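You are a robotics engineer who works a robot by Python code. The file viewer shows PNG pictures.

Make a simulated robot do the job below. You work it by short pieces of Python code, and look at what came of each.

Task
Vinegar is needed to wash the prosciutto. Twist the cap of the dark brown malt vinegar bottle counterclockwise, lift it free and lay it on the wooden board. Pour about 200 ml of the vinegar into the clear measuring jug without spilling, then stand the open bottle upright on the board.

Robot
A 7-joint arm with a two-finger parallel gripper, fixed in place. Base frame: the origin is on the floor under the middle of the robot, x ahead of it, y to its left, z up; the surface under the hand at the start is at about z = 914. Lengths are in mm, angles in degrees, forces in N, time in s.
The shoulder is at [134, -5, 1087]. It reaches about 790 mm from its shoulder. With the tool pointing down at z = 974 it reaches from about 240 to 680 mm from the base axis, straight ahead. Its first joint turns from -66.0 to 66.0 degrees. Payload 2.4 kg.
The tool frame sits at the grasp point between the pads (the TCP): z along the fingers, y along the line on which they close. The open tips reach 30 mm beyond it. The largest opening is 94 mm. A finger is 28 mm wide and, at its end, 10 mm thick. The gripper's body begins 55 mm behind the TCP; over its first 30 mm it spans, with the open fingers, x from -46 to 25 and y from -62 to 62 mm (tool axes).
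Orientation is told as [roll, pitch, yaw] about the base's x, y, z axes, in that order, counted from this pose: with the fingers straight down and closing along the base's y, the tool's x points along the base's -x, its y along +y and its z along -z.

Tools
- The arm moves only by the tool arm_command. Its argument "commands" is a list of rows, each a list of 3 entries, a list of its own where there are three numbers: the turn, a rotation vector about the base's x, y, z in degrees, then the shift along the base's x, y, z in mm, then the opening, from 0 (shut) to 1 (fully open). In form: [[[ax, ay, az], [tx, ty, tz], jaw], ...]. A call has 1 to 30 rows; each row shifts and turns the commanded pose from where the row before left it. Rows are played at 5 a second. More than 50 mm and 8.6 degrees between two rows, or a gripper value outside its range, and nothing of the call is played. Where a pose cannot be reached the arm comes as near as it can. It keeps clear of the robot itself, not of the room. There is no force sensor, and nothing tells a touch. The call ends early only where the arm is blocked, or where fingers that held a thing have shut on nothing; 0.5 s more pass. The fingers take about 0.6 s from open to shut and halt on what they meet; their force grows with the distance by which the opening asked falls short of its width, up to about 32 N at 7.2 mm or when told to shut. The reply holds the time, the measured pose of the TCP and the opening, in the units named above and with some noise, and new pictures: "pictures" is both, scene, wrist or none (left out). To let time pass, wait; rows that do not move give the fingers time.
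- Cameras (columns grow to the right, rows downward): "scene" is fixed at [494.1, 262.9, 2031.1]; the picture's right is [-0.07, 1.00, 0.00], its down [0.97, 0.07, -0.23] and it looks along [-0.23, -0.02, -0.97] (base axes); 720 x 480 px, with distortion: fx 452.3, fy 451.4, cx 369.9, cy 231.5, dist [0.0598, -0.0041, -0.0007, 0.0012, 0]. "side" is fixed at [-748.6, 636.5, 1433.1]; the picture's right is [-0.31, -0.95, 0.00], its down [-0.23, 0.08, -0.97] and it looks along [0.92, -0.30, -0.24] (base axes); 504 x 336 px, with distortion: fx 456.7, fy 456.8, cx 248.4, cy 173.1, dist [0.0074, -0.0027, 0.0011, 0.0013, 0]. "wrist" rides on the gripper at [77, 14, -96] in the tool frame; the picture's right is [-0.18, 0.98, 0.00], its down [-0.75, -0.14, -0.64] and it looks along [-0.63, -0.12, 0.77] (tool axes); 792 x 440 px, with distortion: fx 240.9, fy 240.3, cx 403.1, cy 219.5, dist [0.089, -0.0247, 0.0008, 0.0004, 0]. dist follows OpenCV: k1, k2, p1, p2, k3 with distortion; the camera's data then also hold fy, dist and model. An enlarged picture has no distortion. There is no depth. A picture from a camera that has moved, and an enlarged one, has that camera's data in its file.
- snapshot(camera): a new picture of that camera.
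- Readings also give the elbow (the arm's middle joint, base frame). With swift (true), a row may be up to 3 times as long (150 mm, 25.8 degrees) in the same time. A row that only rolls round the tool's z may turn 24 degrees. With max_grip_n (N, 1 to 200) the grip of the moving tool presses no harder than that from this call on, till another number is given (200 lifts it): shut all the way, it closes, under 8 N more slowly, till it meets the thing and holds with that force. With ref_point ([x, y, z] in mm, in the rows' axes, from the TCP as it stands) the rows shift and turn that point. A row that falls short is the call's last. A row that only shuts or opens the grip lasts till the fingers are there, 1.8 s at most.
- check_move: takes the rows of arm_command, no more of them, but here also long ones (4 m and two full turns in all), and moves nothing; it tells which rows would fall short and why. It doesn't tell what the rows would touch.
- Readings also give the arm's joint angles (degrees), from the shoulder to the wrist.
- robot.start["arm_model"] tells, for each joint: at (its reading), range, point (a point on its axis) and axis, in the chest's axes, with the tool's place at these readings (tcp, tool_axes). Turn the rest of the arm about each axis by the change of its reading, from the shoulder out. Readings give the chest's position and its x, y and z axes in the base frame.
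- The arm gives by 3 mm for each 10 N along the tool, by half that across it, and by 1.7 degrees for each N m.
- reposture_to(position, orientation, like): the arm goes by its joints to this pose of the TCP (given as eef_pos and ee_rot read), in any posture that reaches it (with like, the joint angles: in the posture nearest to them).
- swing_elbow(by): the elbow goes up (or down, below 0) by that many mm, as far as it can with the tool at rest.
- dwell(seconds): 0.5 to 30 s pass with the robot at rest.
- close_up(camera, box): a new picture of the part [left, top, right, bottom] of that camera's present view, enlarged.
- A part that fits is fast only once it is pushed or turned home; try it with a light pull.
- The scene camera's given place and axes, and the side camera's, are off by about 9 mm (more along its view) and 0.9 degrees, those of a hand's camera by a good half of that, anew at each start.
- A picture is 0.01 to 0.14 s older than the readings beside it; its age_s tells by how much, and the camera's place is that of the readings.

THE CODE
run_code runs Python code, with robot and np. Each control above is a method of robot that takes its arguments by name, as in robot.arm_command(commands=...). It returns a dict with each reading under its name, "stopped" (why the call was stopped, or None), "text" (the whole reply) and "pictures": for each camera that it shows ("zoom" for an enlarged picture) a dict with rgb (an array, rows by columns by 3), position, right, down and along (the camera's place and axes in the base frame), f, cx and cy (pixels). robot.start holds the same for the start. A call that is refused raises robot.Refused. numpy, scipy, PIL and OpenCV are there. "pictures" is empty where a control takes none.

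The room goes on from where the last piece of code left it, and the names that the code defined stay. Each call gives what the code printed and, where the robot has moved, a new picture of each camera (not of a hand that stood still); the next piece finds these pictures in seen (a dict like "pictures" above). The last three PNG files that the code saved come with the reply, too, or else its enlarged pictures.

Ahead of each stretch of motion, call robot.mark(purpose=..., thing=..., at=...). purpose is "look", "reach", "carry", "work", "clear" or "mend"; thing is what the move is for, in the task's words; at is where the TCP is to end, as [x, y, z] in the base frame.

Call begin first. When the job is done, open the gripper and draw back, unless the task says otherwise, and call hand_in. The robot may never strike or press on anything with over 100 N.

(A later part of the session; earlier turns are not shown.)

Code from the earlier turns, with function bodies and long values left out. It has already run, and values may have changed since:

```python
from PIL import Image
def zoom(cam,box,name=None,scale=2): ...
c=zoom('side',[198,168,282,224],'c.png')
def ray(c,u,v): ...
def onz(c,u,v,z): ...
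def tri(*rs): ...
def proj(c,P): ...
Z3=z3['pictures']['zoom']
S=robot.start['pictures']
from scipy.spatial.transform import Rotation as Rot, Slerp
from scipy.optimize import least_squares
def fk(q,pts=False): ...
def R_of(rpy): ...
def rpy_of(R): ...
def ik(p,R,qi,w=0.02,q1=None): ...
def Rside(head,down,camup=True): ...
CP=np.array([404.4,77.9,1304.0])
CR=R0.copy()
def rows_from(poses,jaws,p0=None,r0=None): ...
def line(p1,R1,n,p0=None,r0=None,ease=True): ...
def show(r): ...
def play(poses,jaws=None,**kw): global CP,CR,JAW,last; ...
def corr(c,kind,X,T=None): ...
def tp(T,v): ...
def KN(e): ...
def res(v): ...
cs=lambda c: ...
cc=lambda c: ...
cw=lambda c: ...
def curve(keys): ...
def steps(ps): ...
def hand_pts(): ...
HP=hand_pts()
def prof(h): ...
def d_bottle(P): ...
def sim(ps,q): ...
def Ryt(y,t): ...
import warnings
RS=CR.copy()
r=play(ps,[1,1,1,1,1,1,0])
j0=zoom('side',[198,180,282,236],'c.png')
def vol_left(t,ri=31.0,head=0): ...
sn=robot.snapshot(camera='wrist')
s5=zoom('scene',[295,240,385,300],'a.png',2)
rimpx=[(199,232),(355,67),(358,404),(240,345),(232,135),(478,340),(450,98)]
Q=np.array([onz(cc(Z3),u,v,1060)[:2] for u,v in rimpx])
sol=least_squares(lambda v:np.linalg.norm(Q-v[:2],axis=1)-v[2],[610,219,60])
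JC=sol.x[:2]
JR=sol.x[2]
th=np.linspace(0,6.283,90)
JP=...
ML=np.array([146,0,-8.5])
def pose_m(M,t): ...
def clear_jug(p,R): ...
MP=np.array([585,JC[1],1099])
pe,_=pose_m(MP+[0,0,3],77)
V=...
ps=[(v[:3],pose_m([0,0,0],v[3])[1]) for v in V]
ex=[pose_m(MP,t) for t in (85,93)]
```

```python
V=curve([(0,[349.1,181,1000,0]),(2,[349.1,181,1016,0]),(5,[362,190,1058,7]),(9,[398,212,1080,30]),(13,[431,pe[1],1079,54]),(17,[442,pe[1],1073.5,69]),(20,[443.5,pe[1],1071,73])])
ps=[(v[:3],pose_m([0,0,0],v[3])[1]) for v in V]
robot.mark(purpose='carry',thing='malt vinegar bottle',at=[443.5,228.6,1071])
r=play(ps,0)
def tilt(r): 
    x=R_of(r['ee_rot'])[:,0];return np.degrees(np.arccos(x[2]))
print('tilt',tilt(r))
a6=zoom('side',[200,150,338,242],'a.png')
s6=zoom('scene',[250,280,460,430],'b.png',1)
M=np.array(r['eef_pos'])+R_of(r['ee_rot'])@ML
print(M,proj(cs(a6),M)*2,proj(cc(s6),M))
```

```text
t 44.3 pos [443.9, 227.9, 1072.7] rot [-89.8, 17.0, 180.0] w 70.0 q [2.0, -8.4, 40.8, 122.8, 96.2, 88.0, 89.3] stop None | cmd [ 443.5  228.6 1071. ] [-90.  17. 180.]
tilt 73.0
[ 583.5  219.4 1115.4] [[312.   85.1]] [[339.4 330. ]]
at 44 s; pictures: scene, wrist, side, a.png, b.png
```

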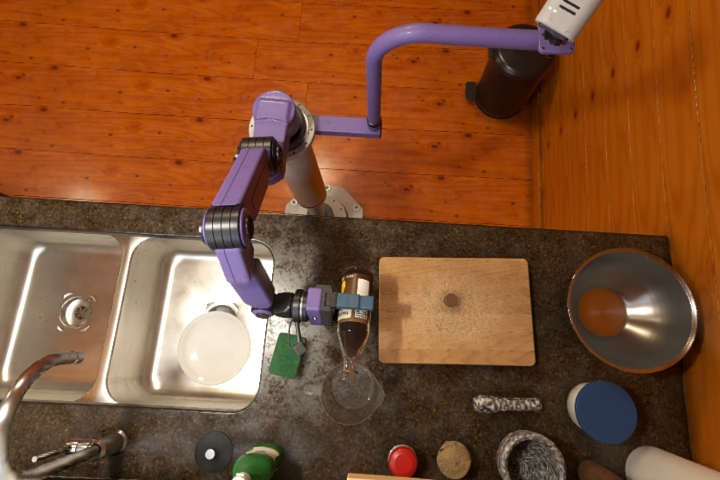

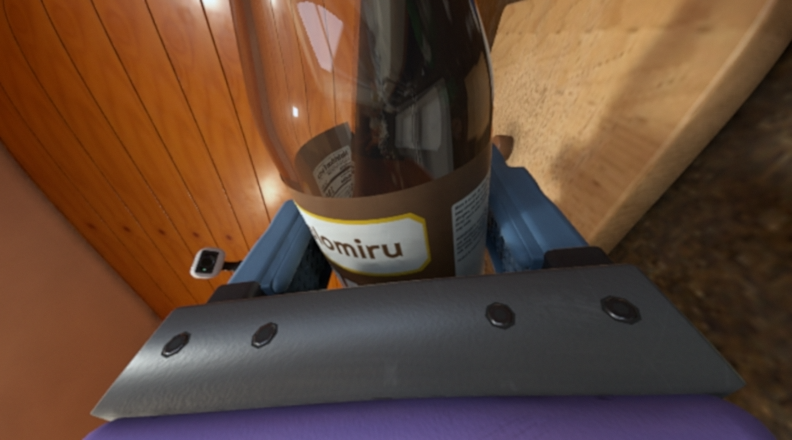

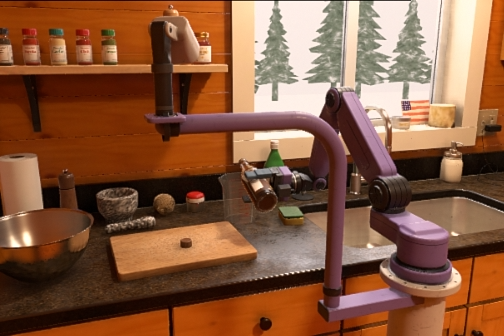

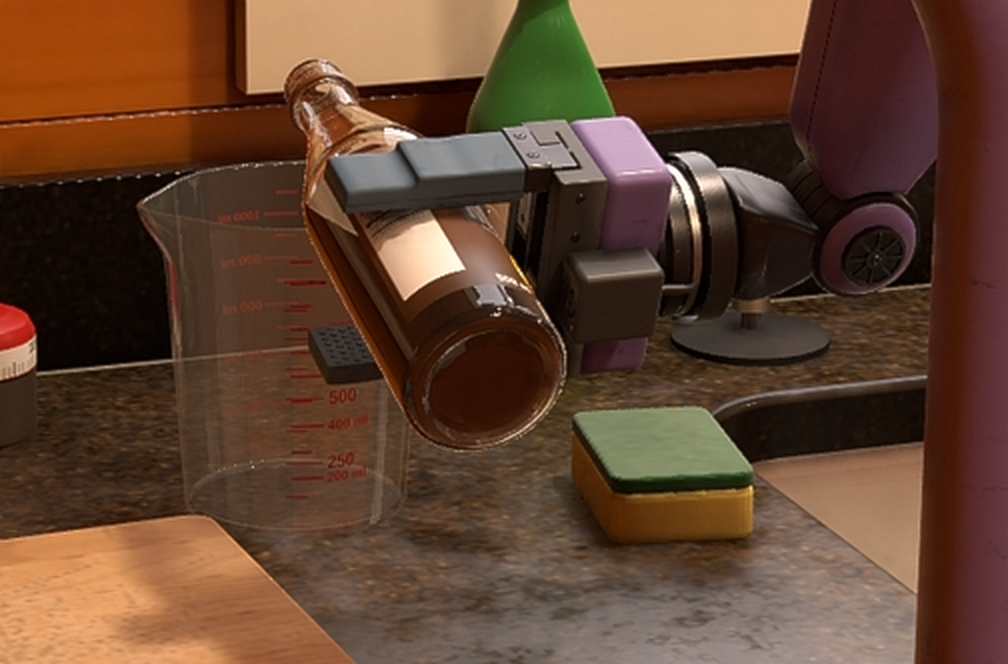

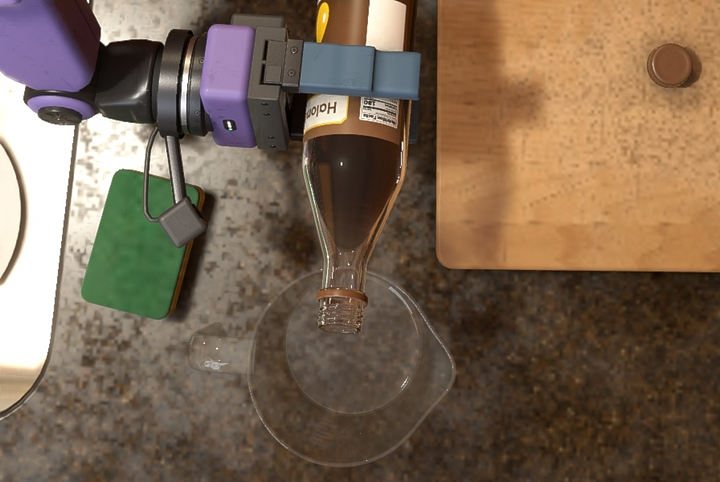

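```python
MP=np.array([589,220.5,1094.])
robot.mark(purpose='work',thing='vinegar into the clear measuring jug',at=[float(x) for x in pose_m(MP,89)[0]])
ts=[74.5,76.5,78.3,79.7,80.8,81.6,82.3,83,83.6,84.1,84.6,85]
M0=CP+CR@ML
ps=[pose_m(M0+(MP-M0)*min(1,(t-73)/8.6),t) for t in ts]
print([round(clear_jug(*p)[0]) for p in ps])
r=play(ps,0)
print('tilt',tilt(r))
j1=zoom('side',[198,180,282,236],'a.png')
s6=zoom('scene',[290,340,410,430],'b.png',1)
```

```text
[23, 20, 18, 16, 14, 13, 14, 14, 15, 15, 16, 16]
t 47.0 pos [443.0, 228.0, 1081.2] rot [-89.8, 5.3, -180.1] w 70.0 q [1.7, -8.0, 38.7, 123.2, 95.9, 87.8, 102.6] stop None | cmd [ 443.6  229.  1081.3] [ -90.    5. -180.]
tilt 84.7
at 48 s; pictures: scene, wrist, side, a.png, b.png
```

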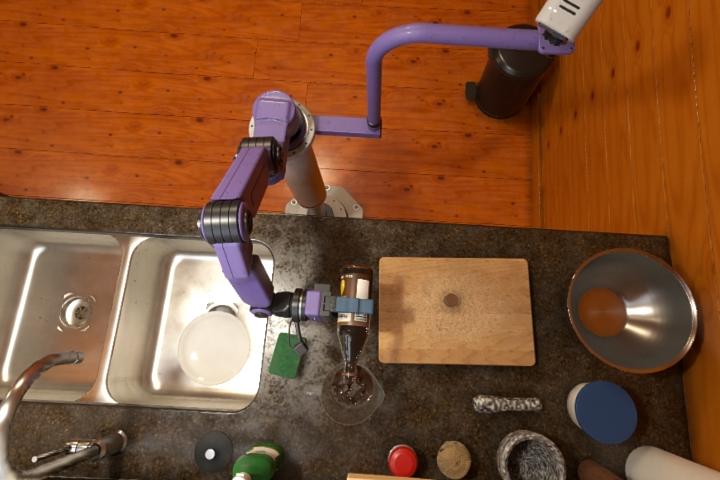

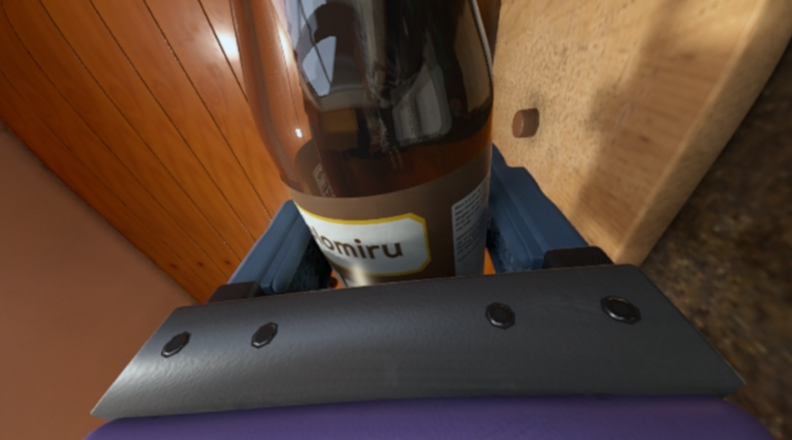

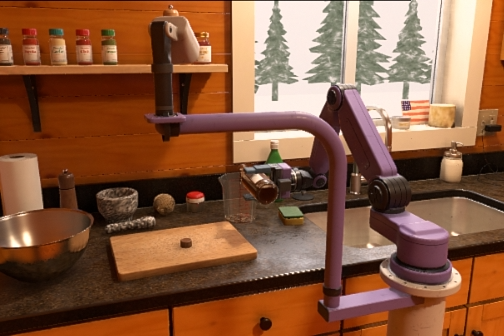

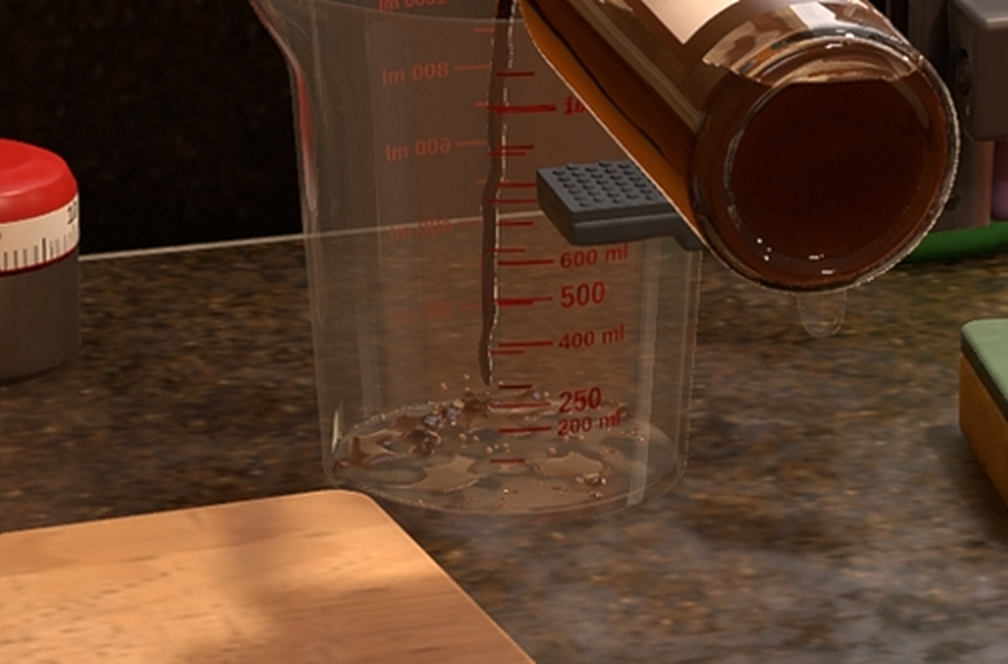

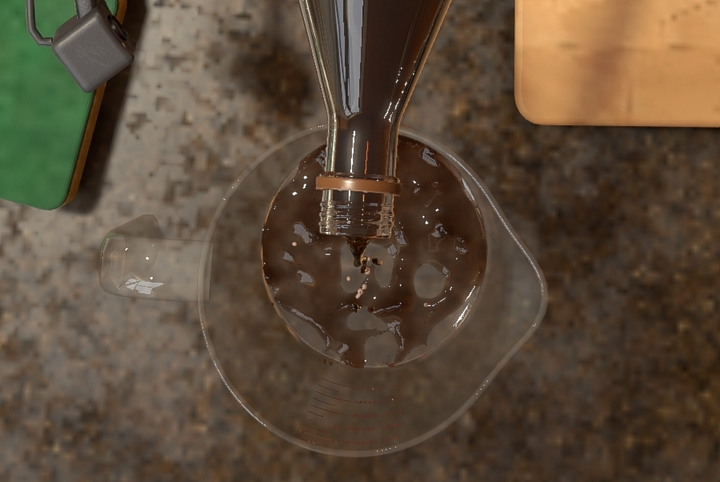

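```python
ps=[pose_m(MP,t) for t in np.linspace(85,87.5,11)[1:]]
r=play(ps,0)
print('tilt',tilt(r))
j1=zoom('side',[198,180,282,236],'a.png')
s6=zoom('scene',[290,340,410,430],'b.png',1)
```

```text
t 52.0 pos [443.1, 228.4, 1087.8] rot [-89.9, 2.8, -180.0] w 70.0 q [1.6, -7.9, 37.7, 123.3, 95.9, 88.0, 106.1] stop None | cmd [ 443.1  229.  1087.6] [-90.    2.5 180. ]
tilt 87.2
at 52 s; pictures: scene, wrist, side, a.png, b.png
```

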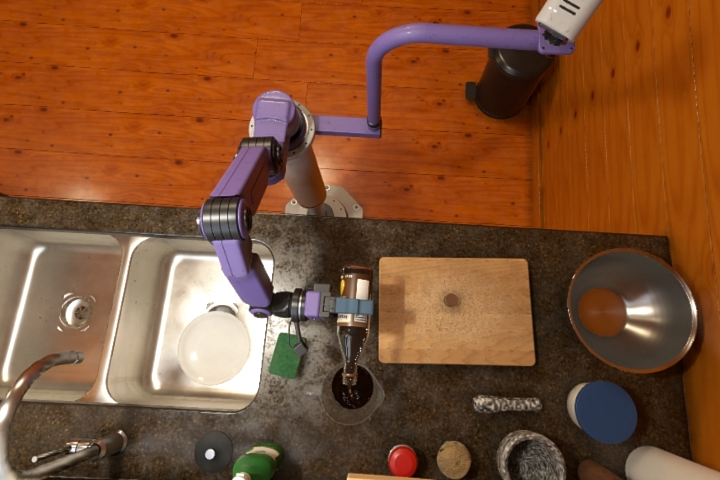

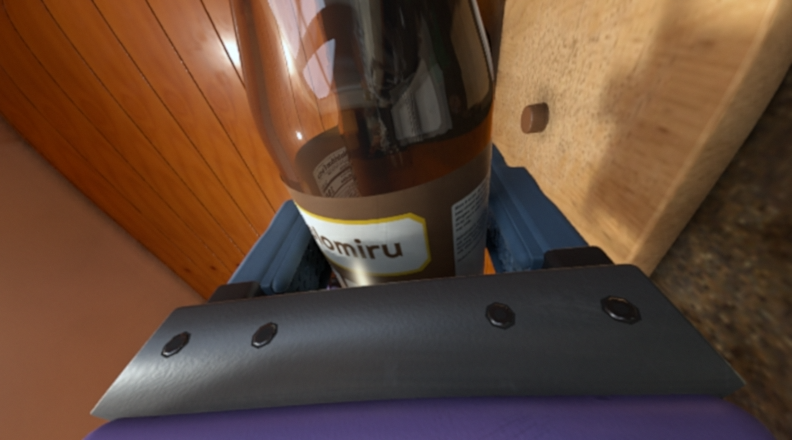

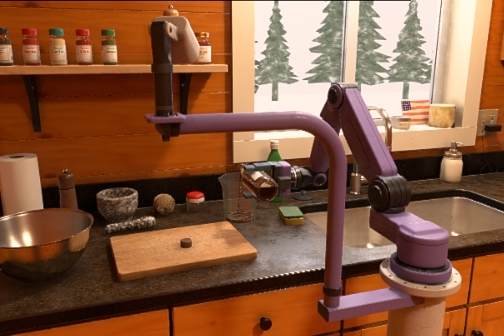

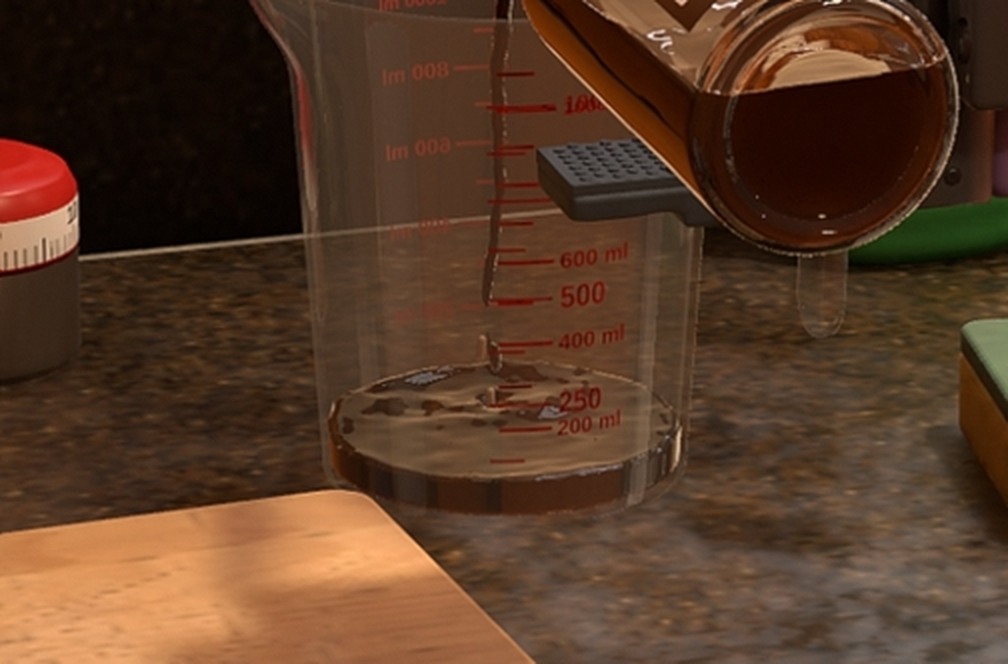

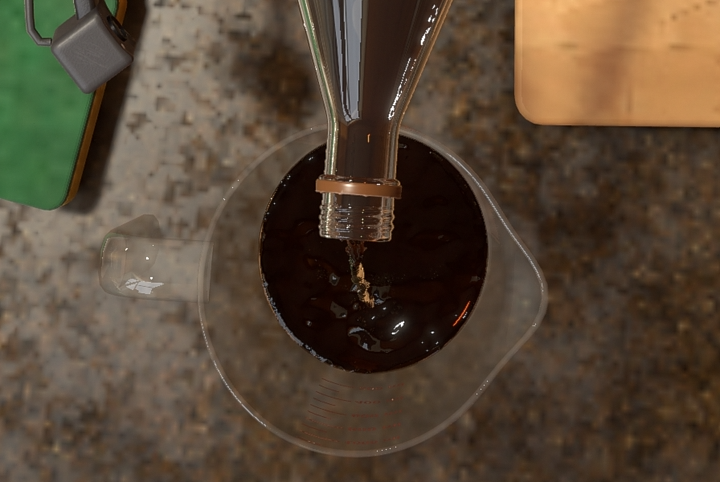

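```python
ps=[pose_m(MP,t) for t in np.linspace(87.5,90,8)[1:]]
r=play(ps,0)
print('tilt',tilt(r))
j1=zoom('side',[198,180,282,236],'a.png')
```

```text
t 56.2 pos [443.6, 228.4, 1095.1] rot [-90.1, 0.2, -180.0] w 70.0 q [1.6, -7.8, 36.7, 123.5, 96.0, 88.0, 109.5] stop None | cmd [ 443.  229. 1094.] [ -90.    0. -180.]
tilt 89.8
at 56 s; pictures: scene, wrist, side, a.png
```

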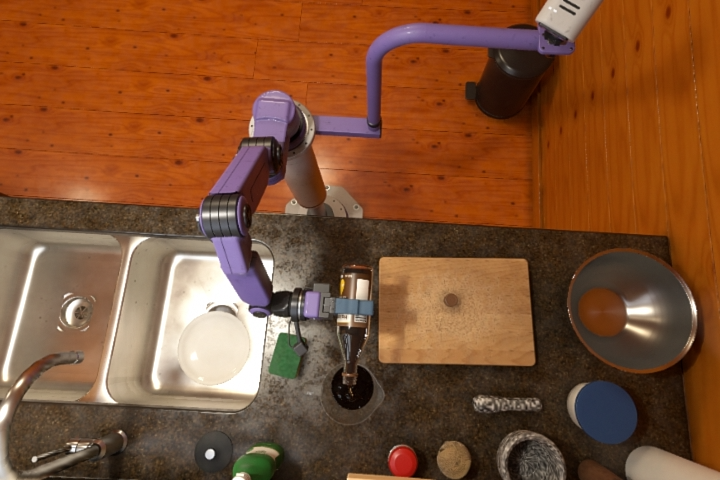

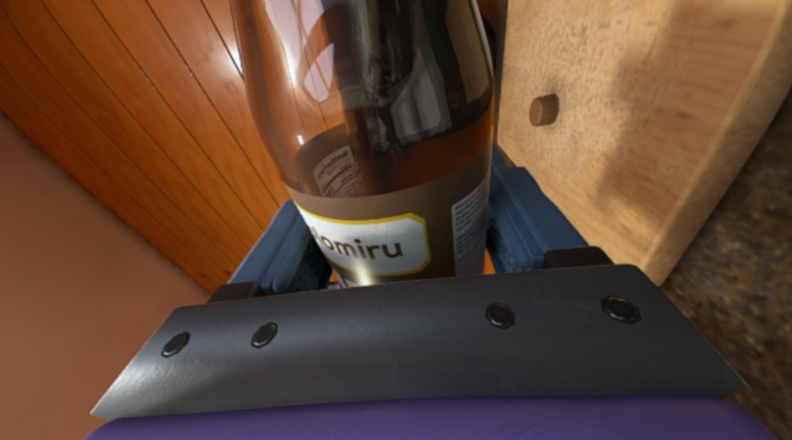

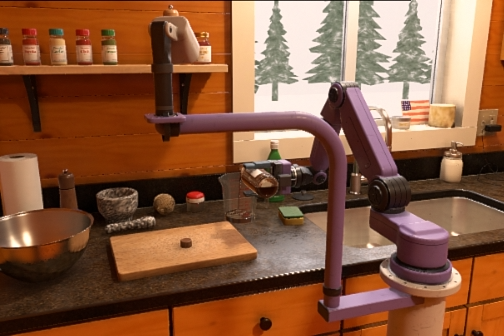

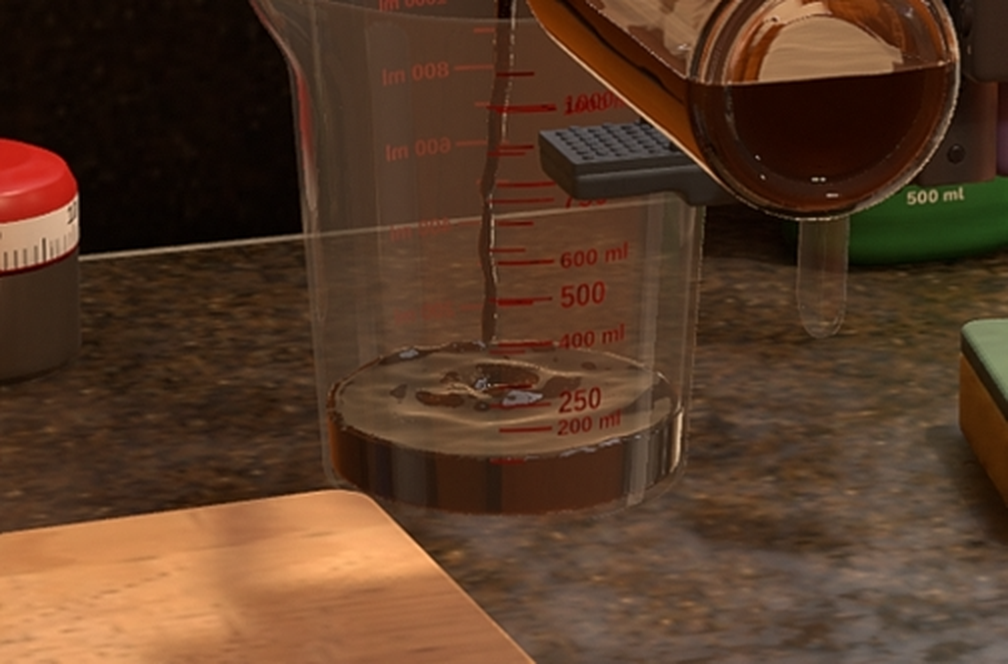

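```python
ps=[pose_m(MP,t) for t in np.linspace(90,90.4,6)[1:]]
r=play(ps,0)
print('tilt',tilt(r))
j1=zoom('side',[198,180,282,236],'a.png')
```

```text
t 59.5 pos [443.9, 227.8, 1095.2] rot [-90.1, -0.4, -180.1] w 70.0 q [1.5, -7.8, 36.5, 123.4, 96.0, 88.0, 110.4] stop None | cmd [ 443.  229. 1095.] [ -90.    -0.4 -180. ]
tilt 90.4
at 60 s; pictures: scene, wrist, side, a.png
```

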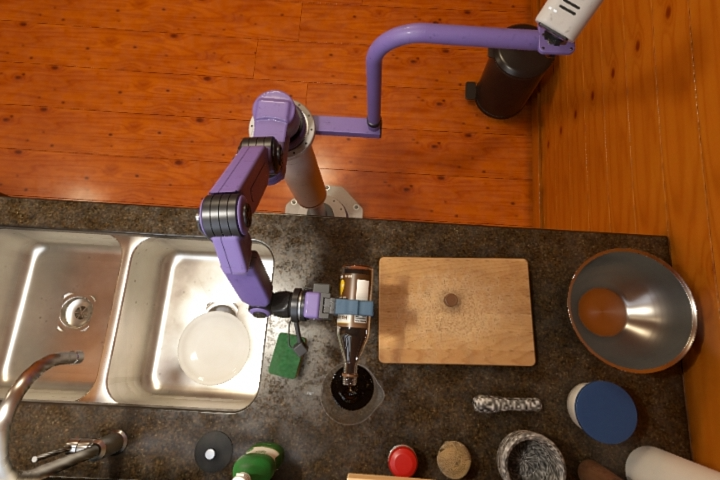

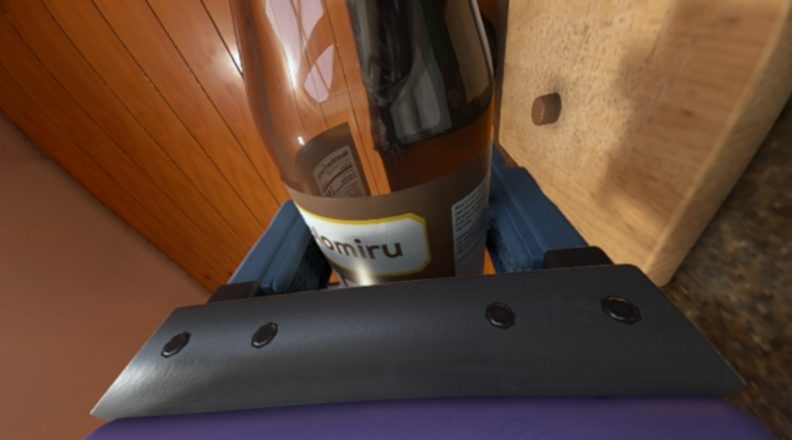

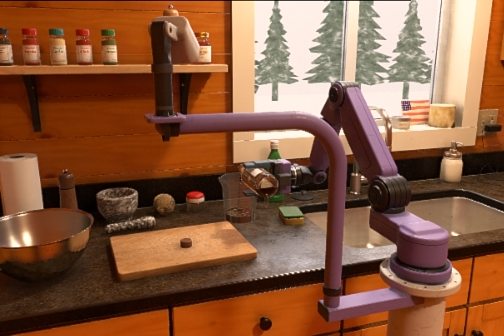

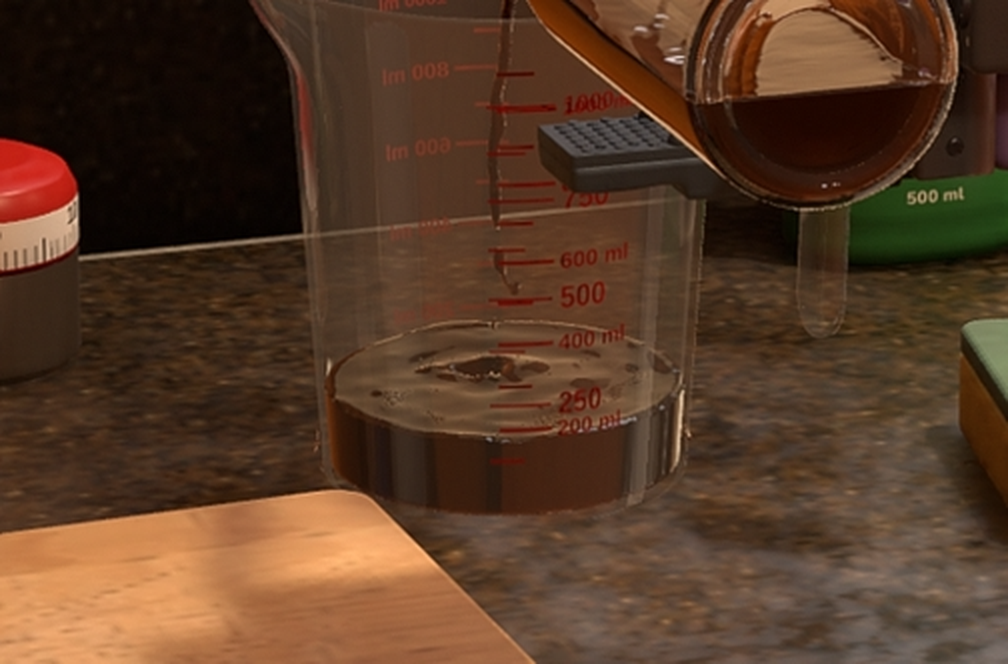

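```python
ps=[pose_m(MP+[dx,0,dz],t) for t,dx,dz in ((86,0,1),(80.5,0,6),(75.5,-1,14),(72,-2,22),(70,-3,27))]
r=play(ps,0)
print('tilt',tilt(r))
j1=zoom('side',[198,180,282,236],'a.png')
s6=zoom('scene',[290,340,410,430],'b.png',1)
```

```text
t 63.0 pos [449.2, 228.0, 1073.1] rot [-90.2, 20.0, 180.0] w 70.0 q [1.6, -7.7, 41.4, 121.3, 95.9, 88.3, 87.2] stop None | cmd [ 448.8  229.  1071.1] [-90.  20. 180.]
tilt 70.00000000000001
at 63 s; pictures: scene, wrist, side, a.png, b.png
```

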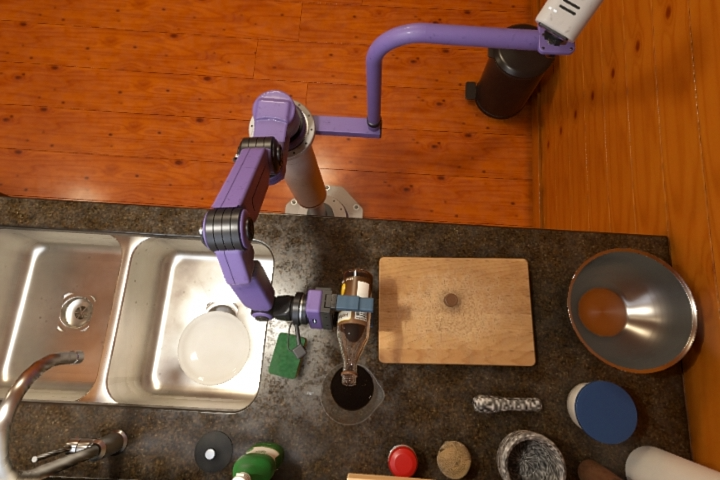

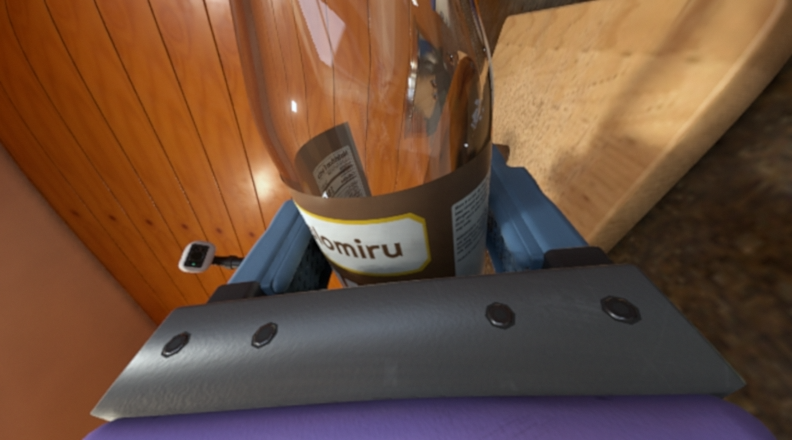

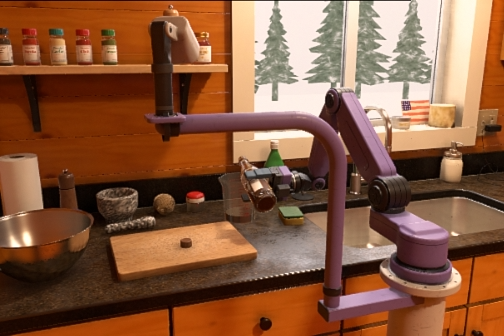

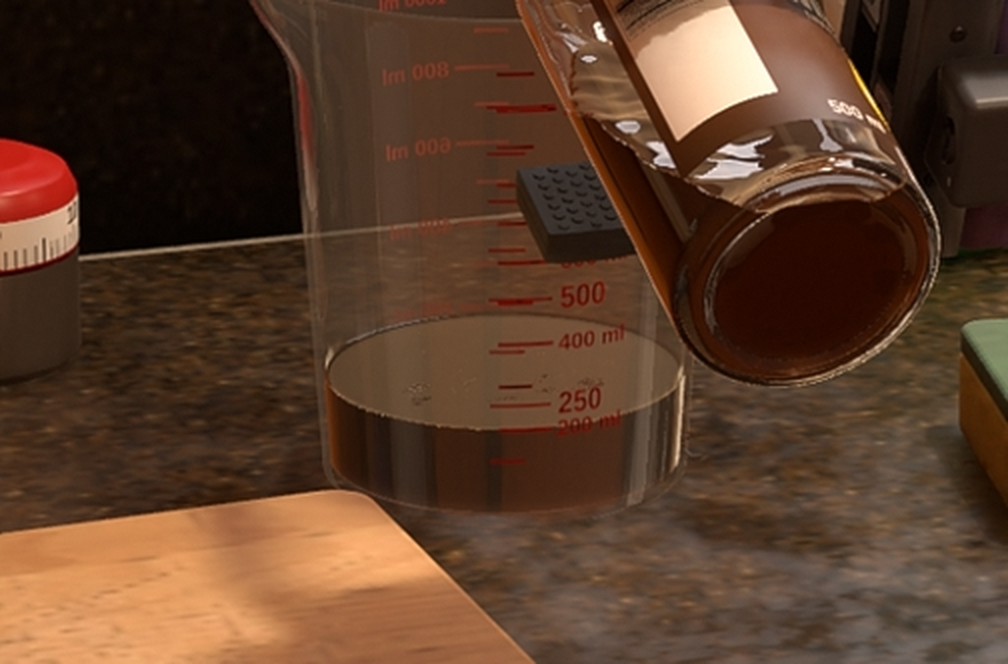

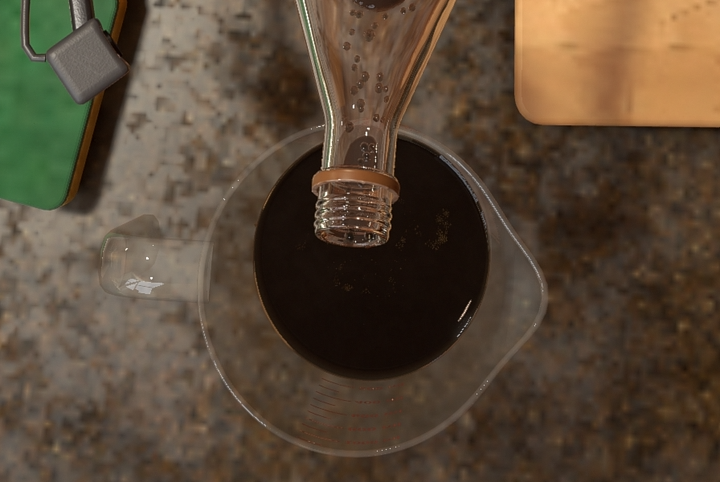

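```python
V=curve([(0,[*CP,70]),(2,[446,230,1074,59]),(6,[438,270,1076,29]),(10,[435,332,1064,4]),(12,[435,349,1044,0]),(14,[435,350,1027,0]),(16,[435,350,1020,0])])
ps=[(v[:3],pose_m([0,0,0],v[3])[1]) for v in V]
print(steps(ps),[np.array(clear_jug(*p)).round().tolist() for p in ps])
back=[(np.array([435,250,1030.]),RS),(np.array([425,200,1100.]),RS)]
ck=robot.check_move(commands=rows_from(ps+back,[0]*18))['text'];print(ck)
assert 'every row' in ck
robot.mark(purpose='carry',thing='open malt vinegar bottle',at=[435,350,1022])
r=play(ps,0)
print('tilt',tilt(r))
u=proj(cs(S['side']),[435,342,985])[0]
a3=zoom('side',[int(u[0])-54,int(u[1])-36,int(u[0])+54,int(u[1])+36],'a.png')
```

```text
[[ 5.1  5.9  6.9  7.8  7.9  7.4  7.2  7.3  6.3  4.2  2.7  1.3  0.   0.
   0.   0. ]
 [ 2.2  2.1  4.9 10.2 12.9 13.  14.6 17.4 17.3 14.2 14.1 12.6  9.6  7.4
   4.5  2.5]] [[34.0, 41.0, 990.0], [42.0, 52.0, 990.0], [50.0, 53.0, 991.0], [59.0, 47.0, 994.0], [69.0, 42.0, 997.0], [78.0, 39.0, 1002.0], [86.0, 41.0, 1006.0], [95.0, 45.0, 1010.0], [104.0, 47.0, 1013.0], [110.0, 46.0, 1013.0], [116.0, 46.0, 1008.0], [120.0, 47.0, 998.0], [120.0, 46.0, 988.0], [120.0, 47.0, 981.0], [120.0, 48.0, 977.0], [120.0, 48.0, 974.0]]
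every row is in reach
t 67.0 pos [435.4, 348.8, 1022.7] rot [-85.4, 89.9, -175.1] w 70.0 q [-6.6, -17.7, 51.9, 115.2, 113.7, 84.7, 12.1] stop None | cmd [ 435.  350. 1020.] [90. 90.  0.]
tilt 0.10000000000019954
at 67 s; pictures: scene, wrist, side, a.png
```

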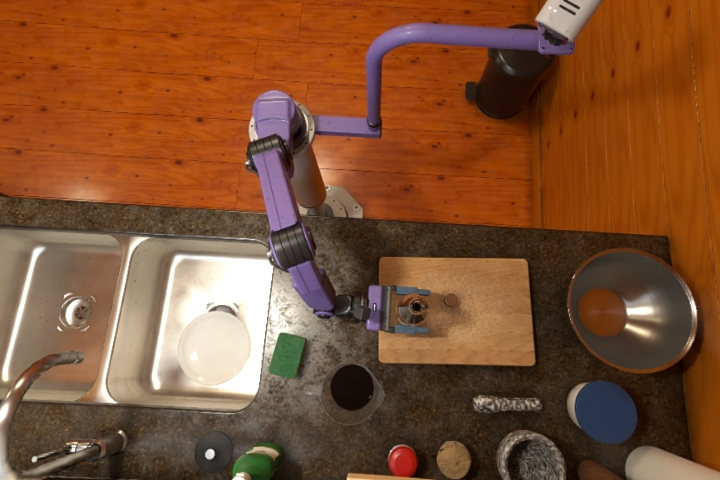

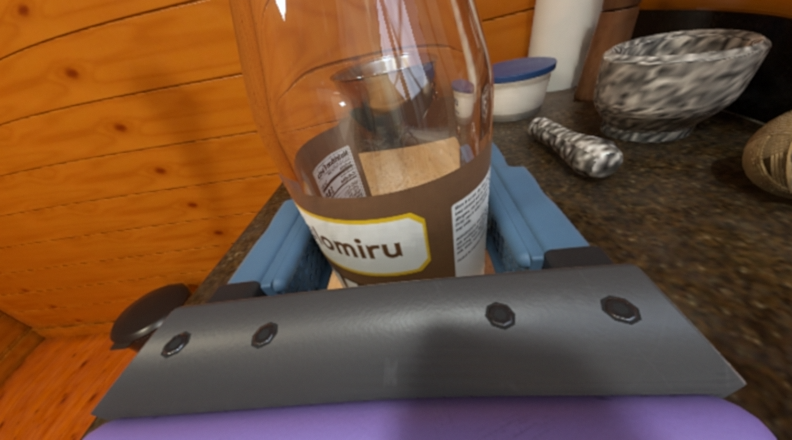

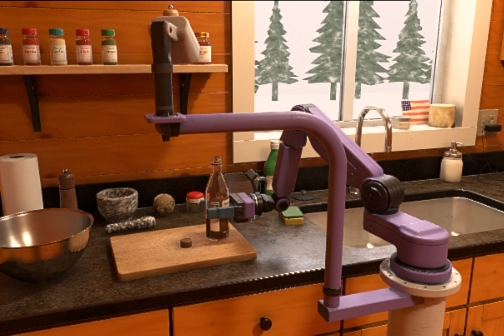

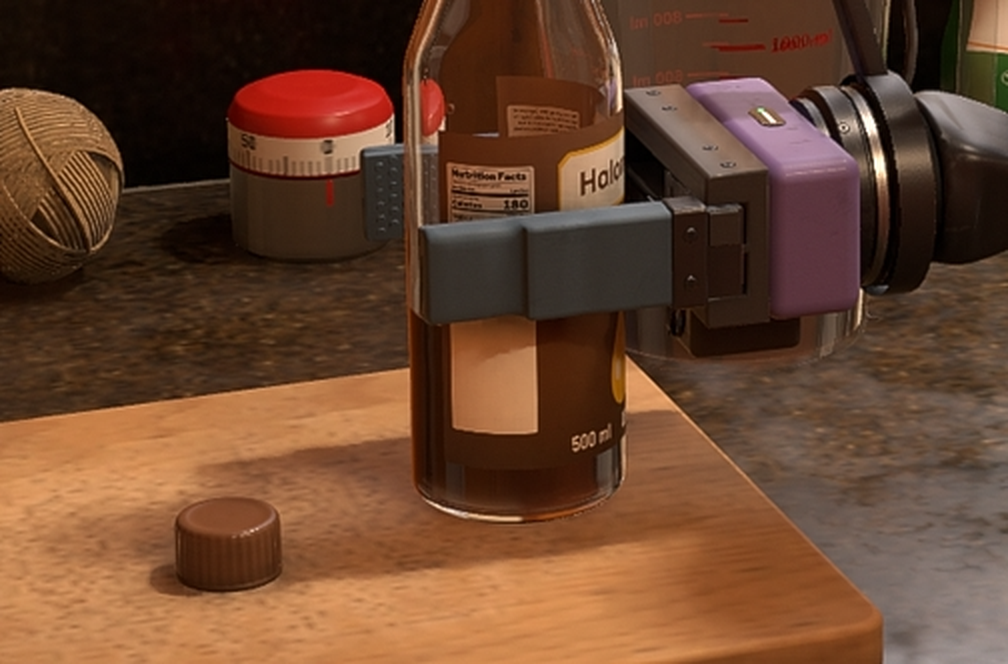

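```python
robot.mark(purpose='clear',thing='open malt vinegar bottle',at=[425,170,1120])
V=curve([(0,CP),(1,[435,336,1021]),(3,[435,275,1028]),(6,[429,195,1088]),(8,[425,170,1120])])
ps=[(CP.copy(),RS)]+[(v,RS) for v in V]
r=play(ps,1.0)
j1=zoom('side',[198,180,282,236],'a.png')
a3=zoom('side',[130,145,310,265],'b.png')
s6=zoom('scene',[250,260,490,440],'c.png',2)
```

```text
t 69.7 pos [424.5, 168.7, 1121.2] rot [-60.7, 89.7, -150.7] w 94.0 q [11.7, -11.4, 29.7, 128.1, 89.6, 90.0, 22.5] stop None | cmd [ 425.  170. 1120.] [90. 90.  0.]
at 70 s; pictures: scene, wrist, side, a.png, b.png, c.png
```

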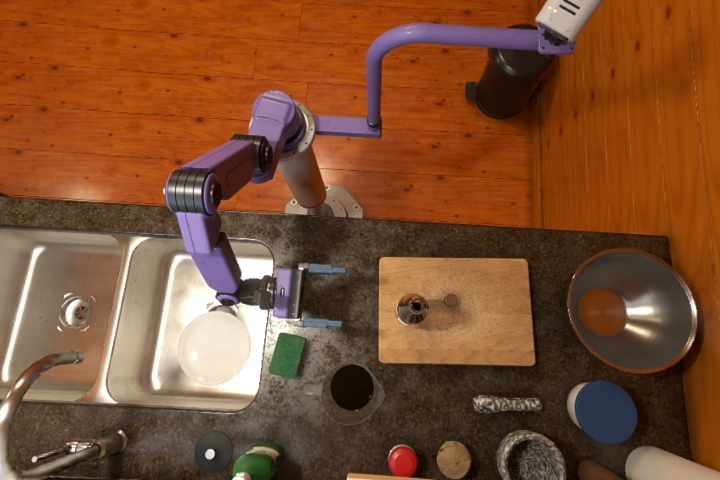

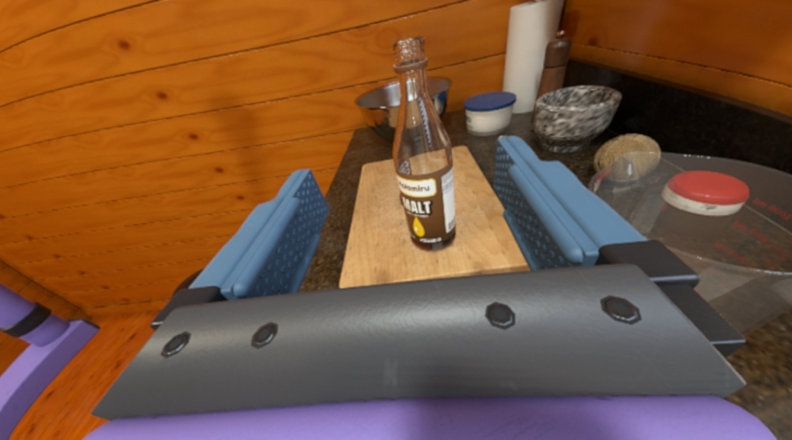

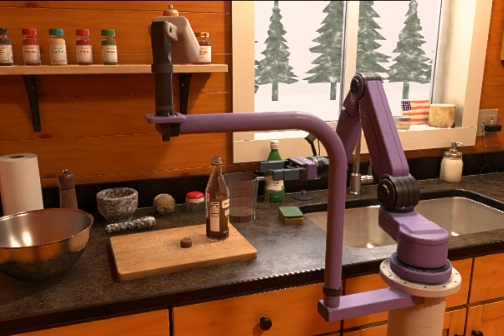

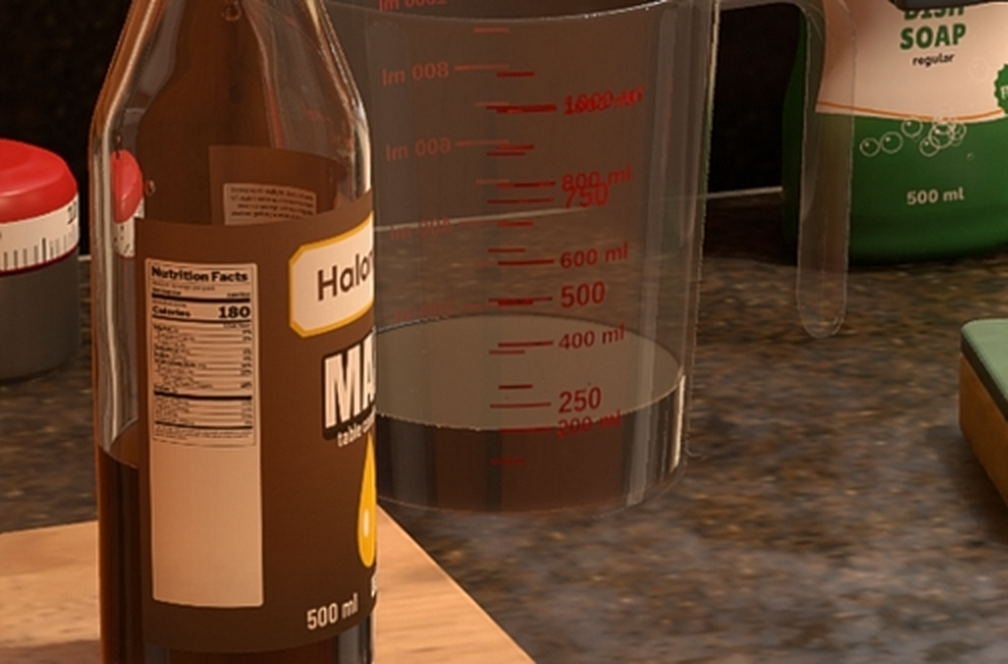

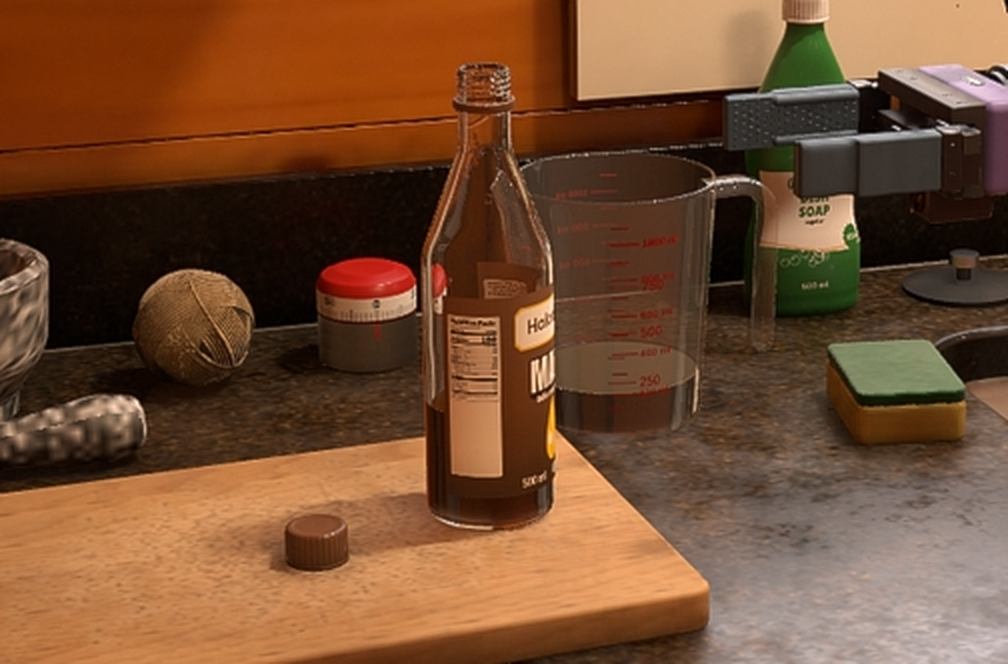

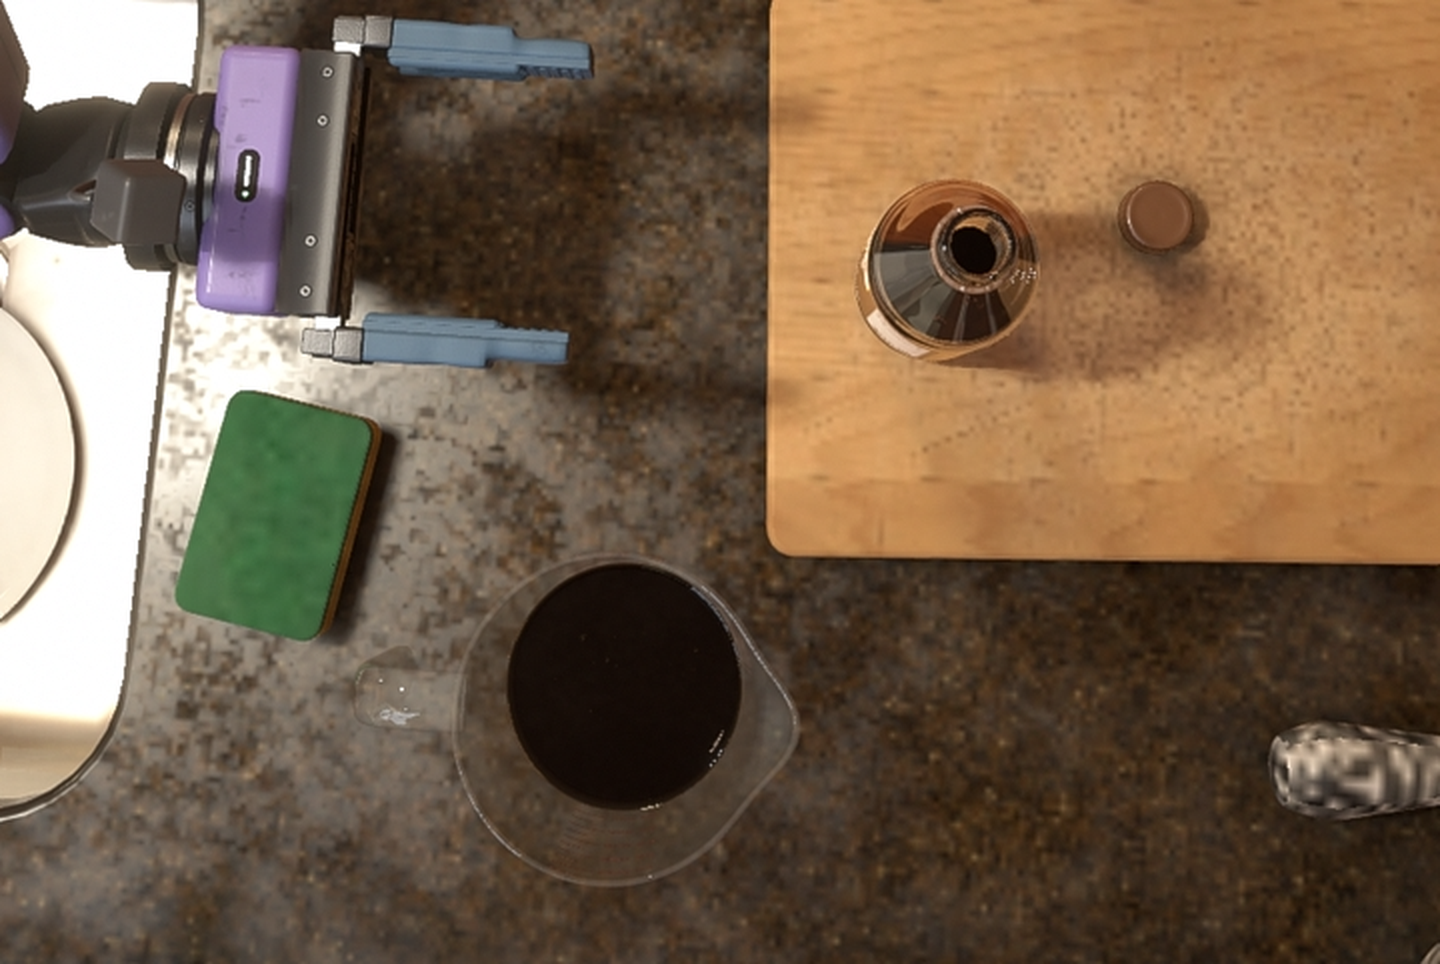

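```python
k1=zoom('side',[198,180,282,236])
im=np.hstack([j0['rgb'][190:270,310:390],k1['rgb'][190:270,310:390]])
Image.fromarray(im).resize((1280,640),Image.BICUBIC).save('a.png')
k2=zoom('scene',[290,350,410,440])
Image.fromarray(np.hstack([Z3['rgb'],k2['rgb']])).save('b.png')
```

```text
at 70 s; pictures: a.png, b.png
```

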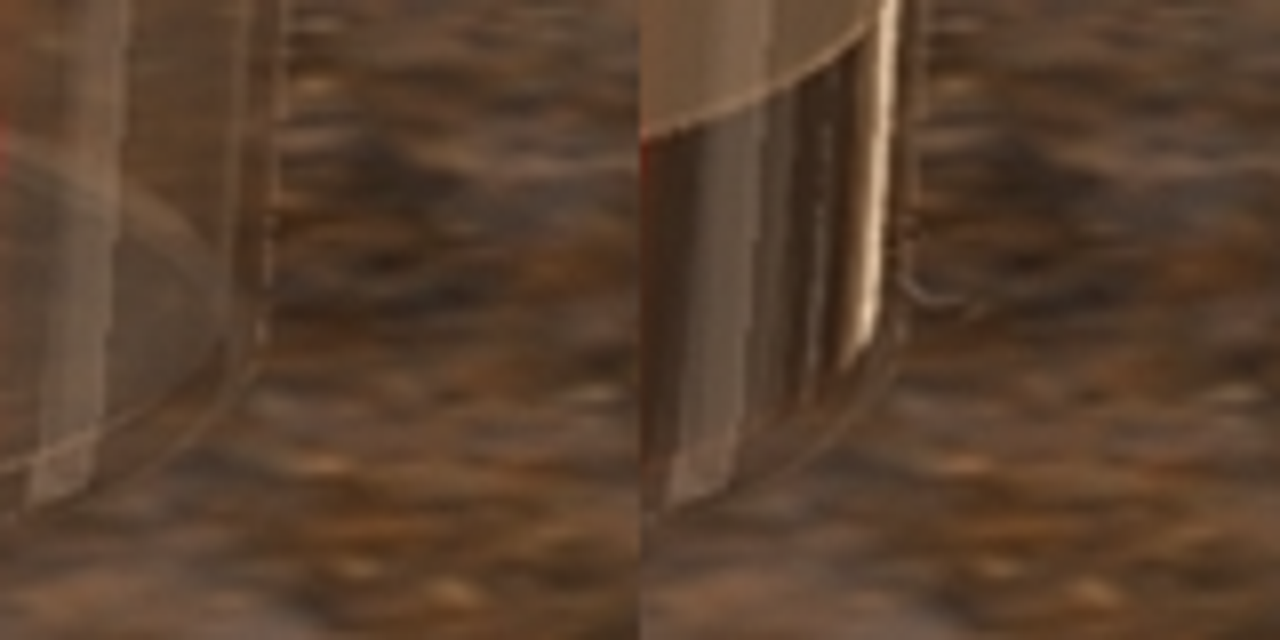

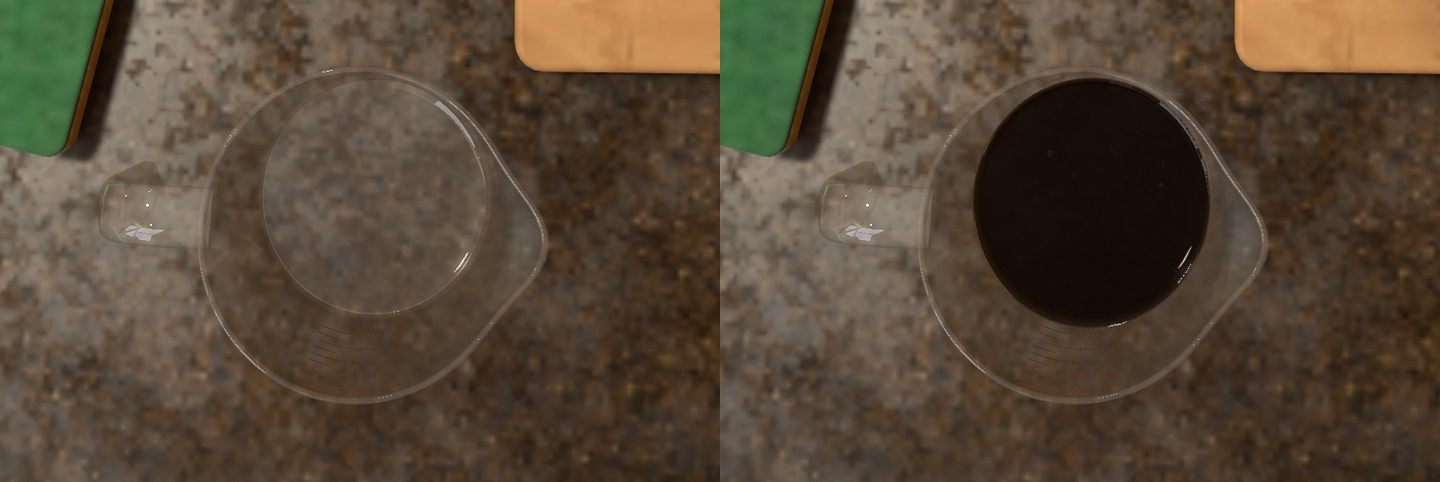

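Request:
hand_in()

```text
Handed in.
```

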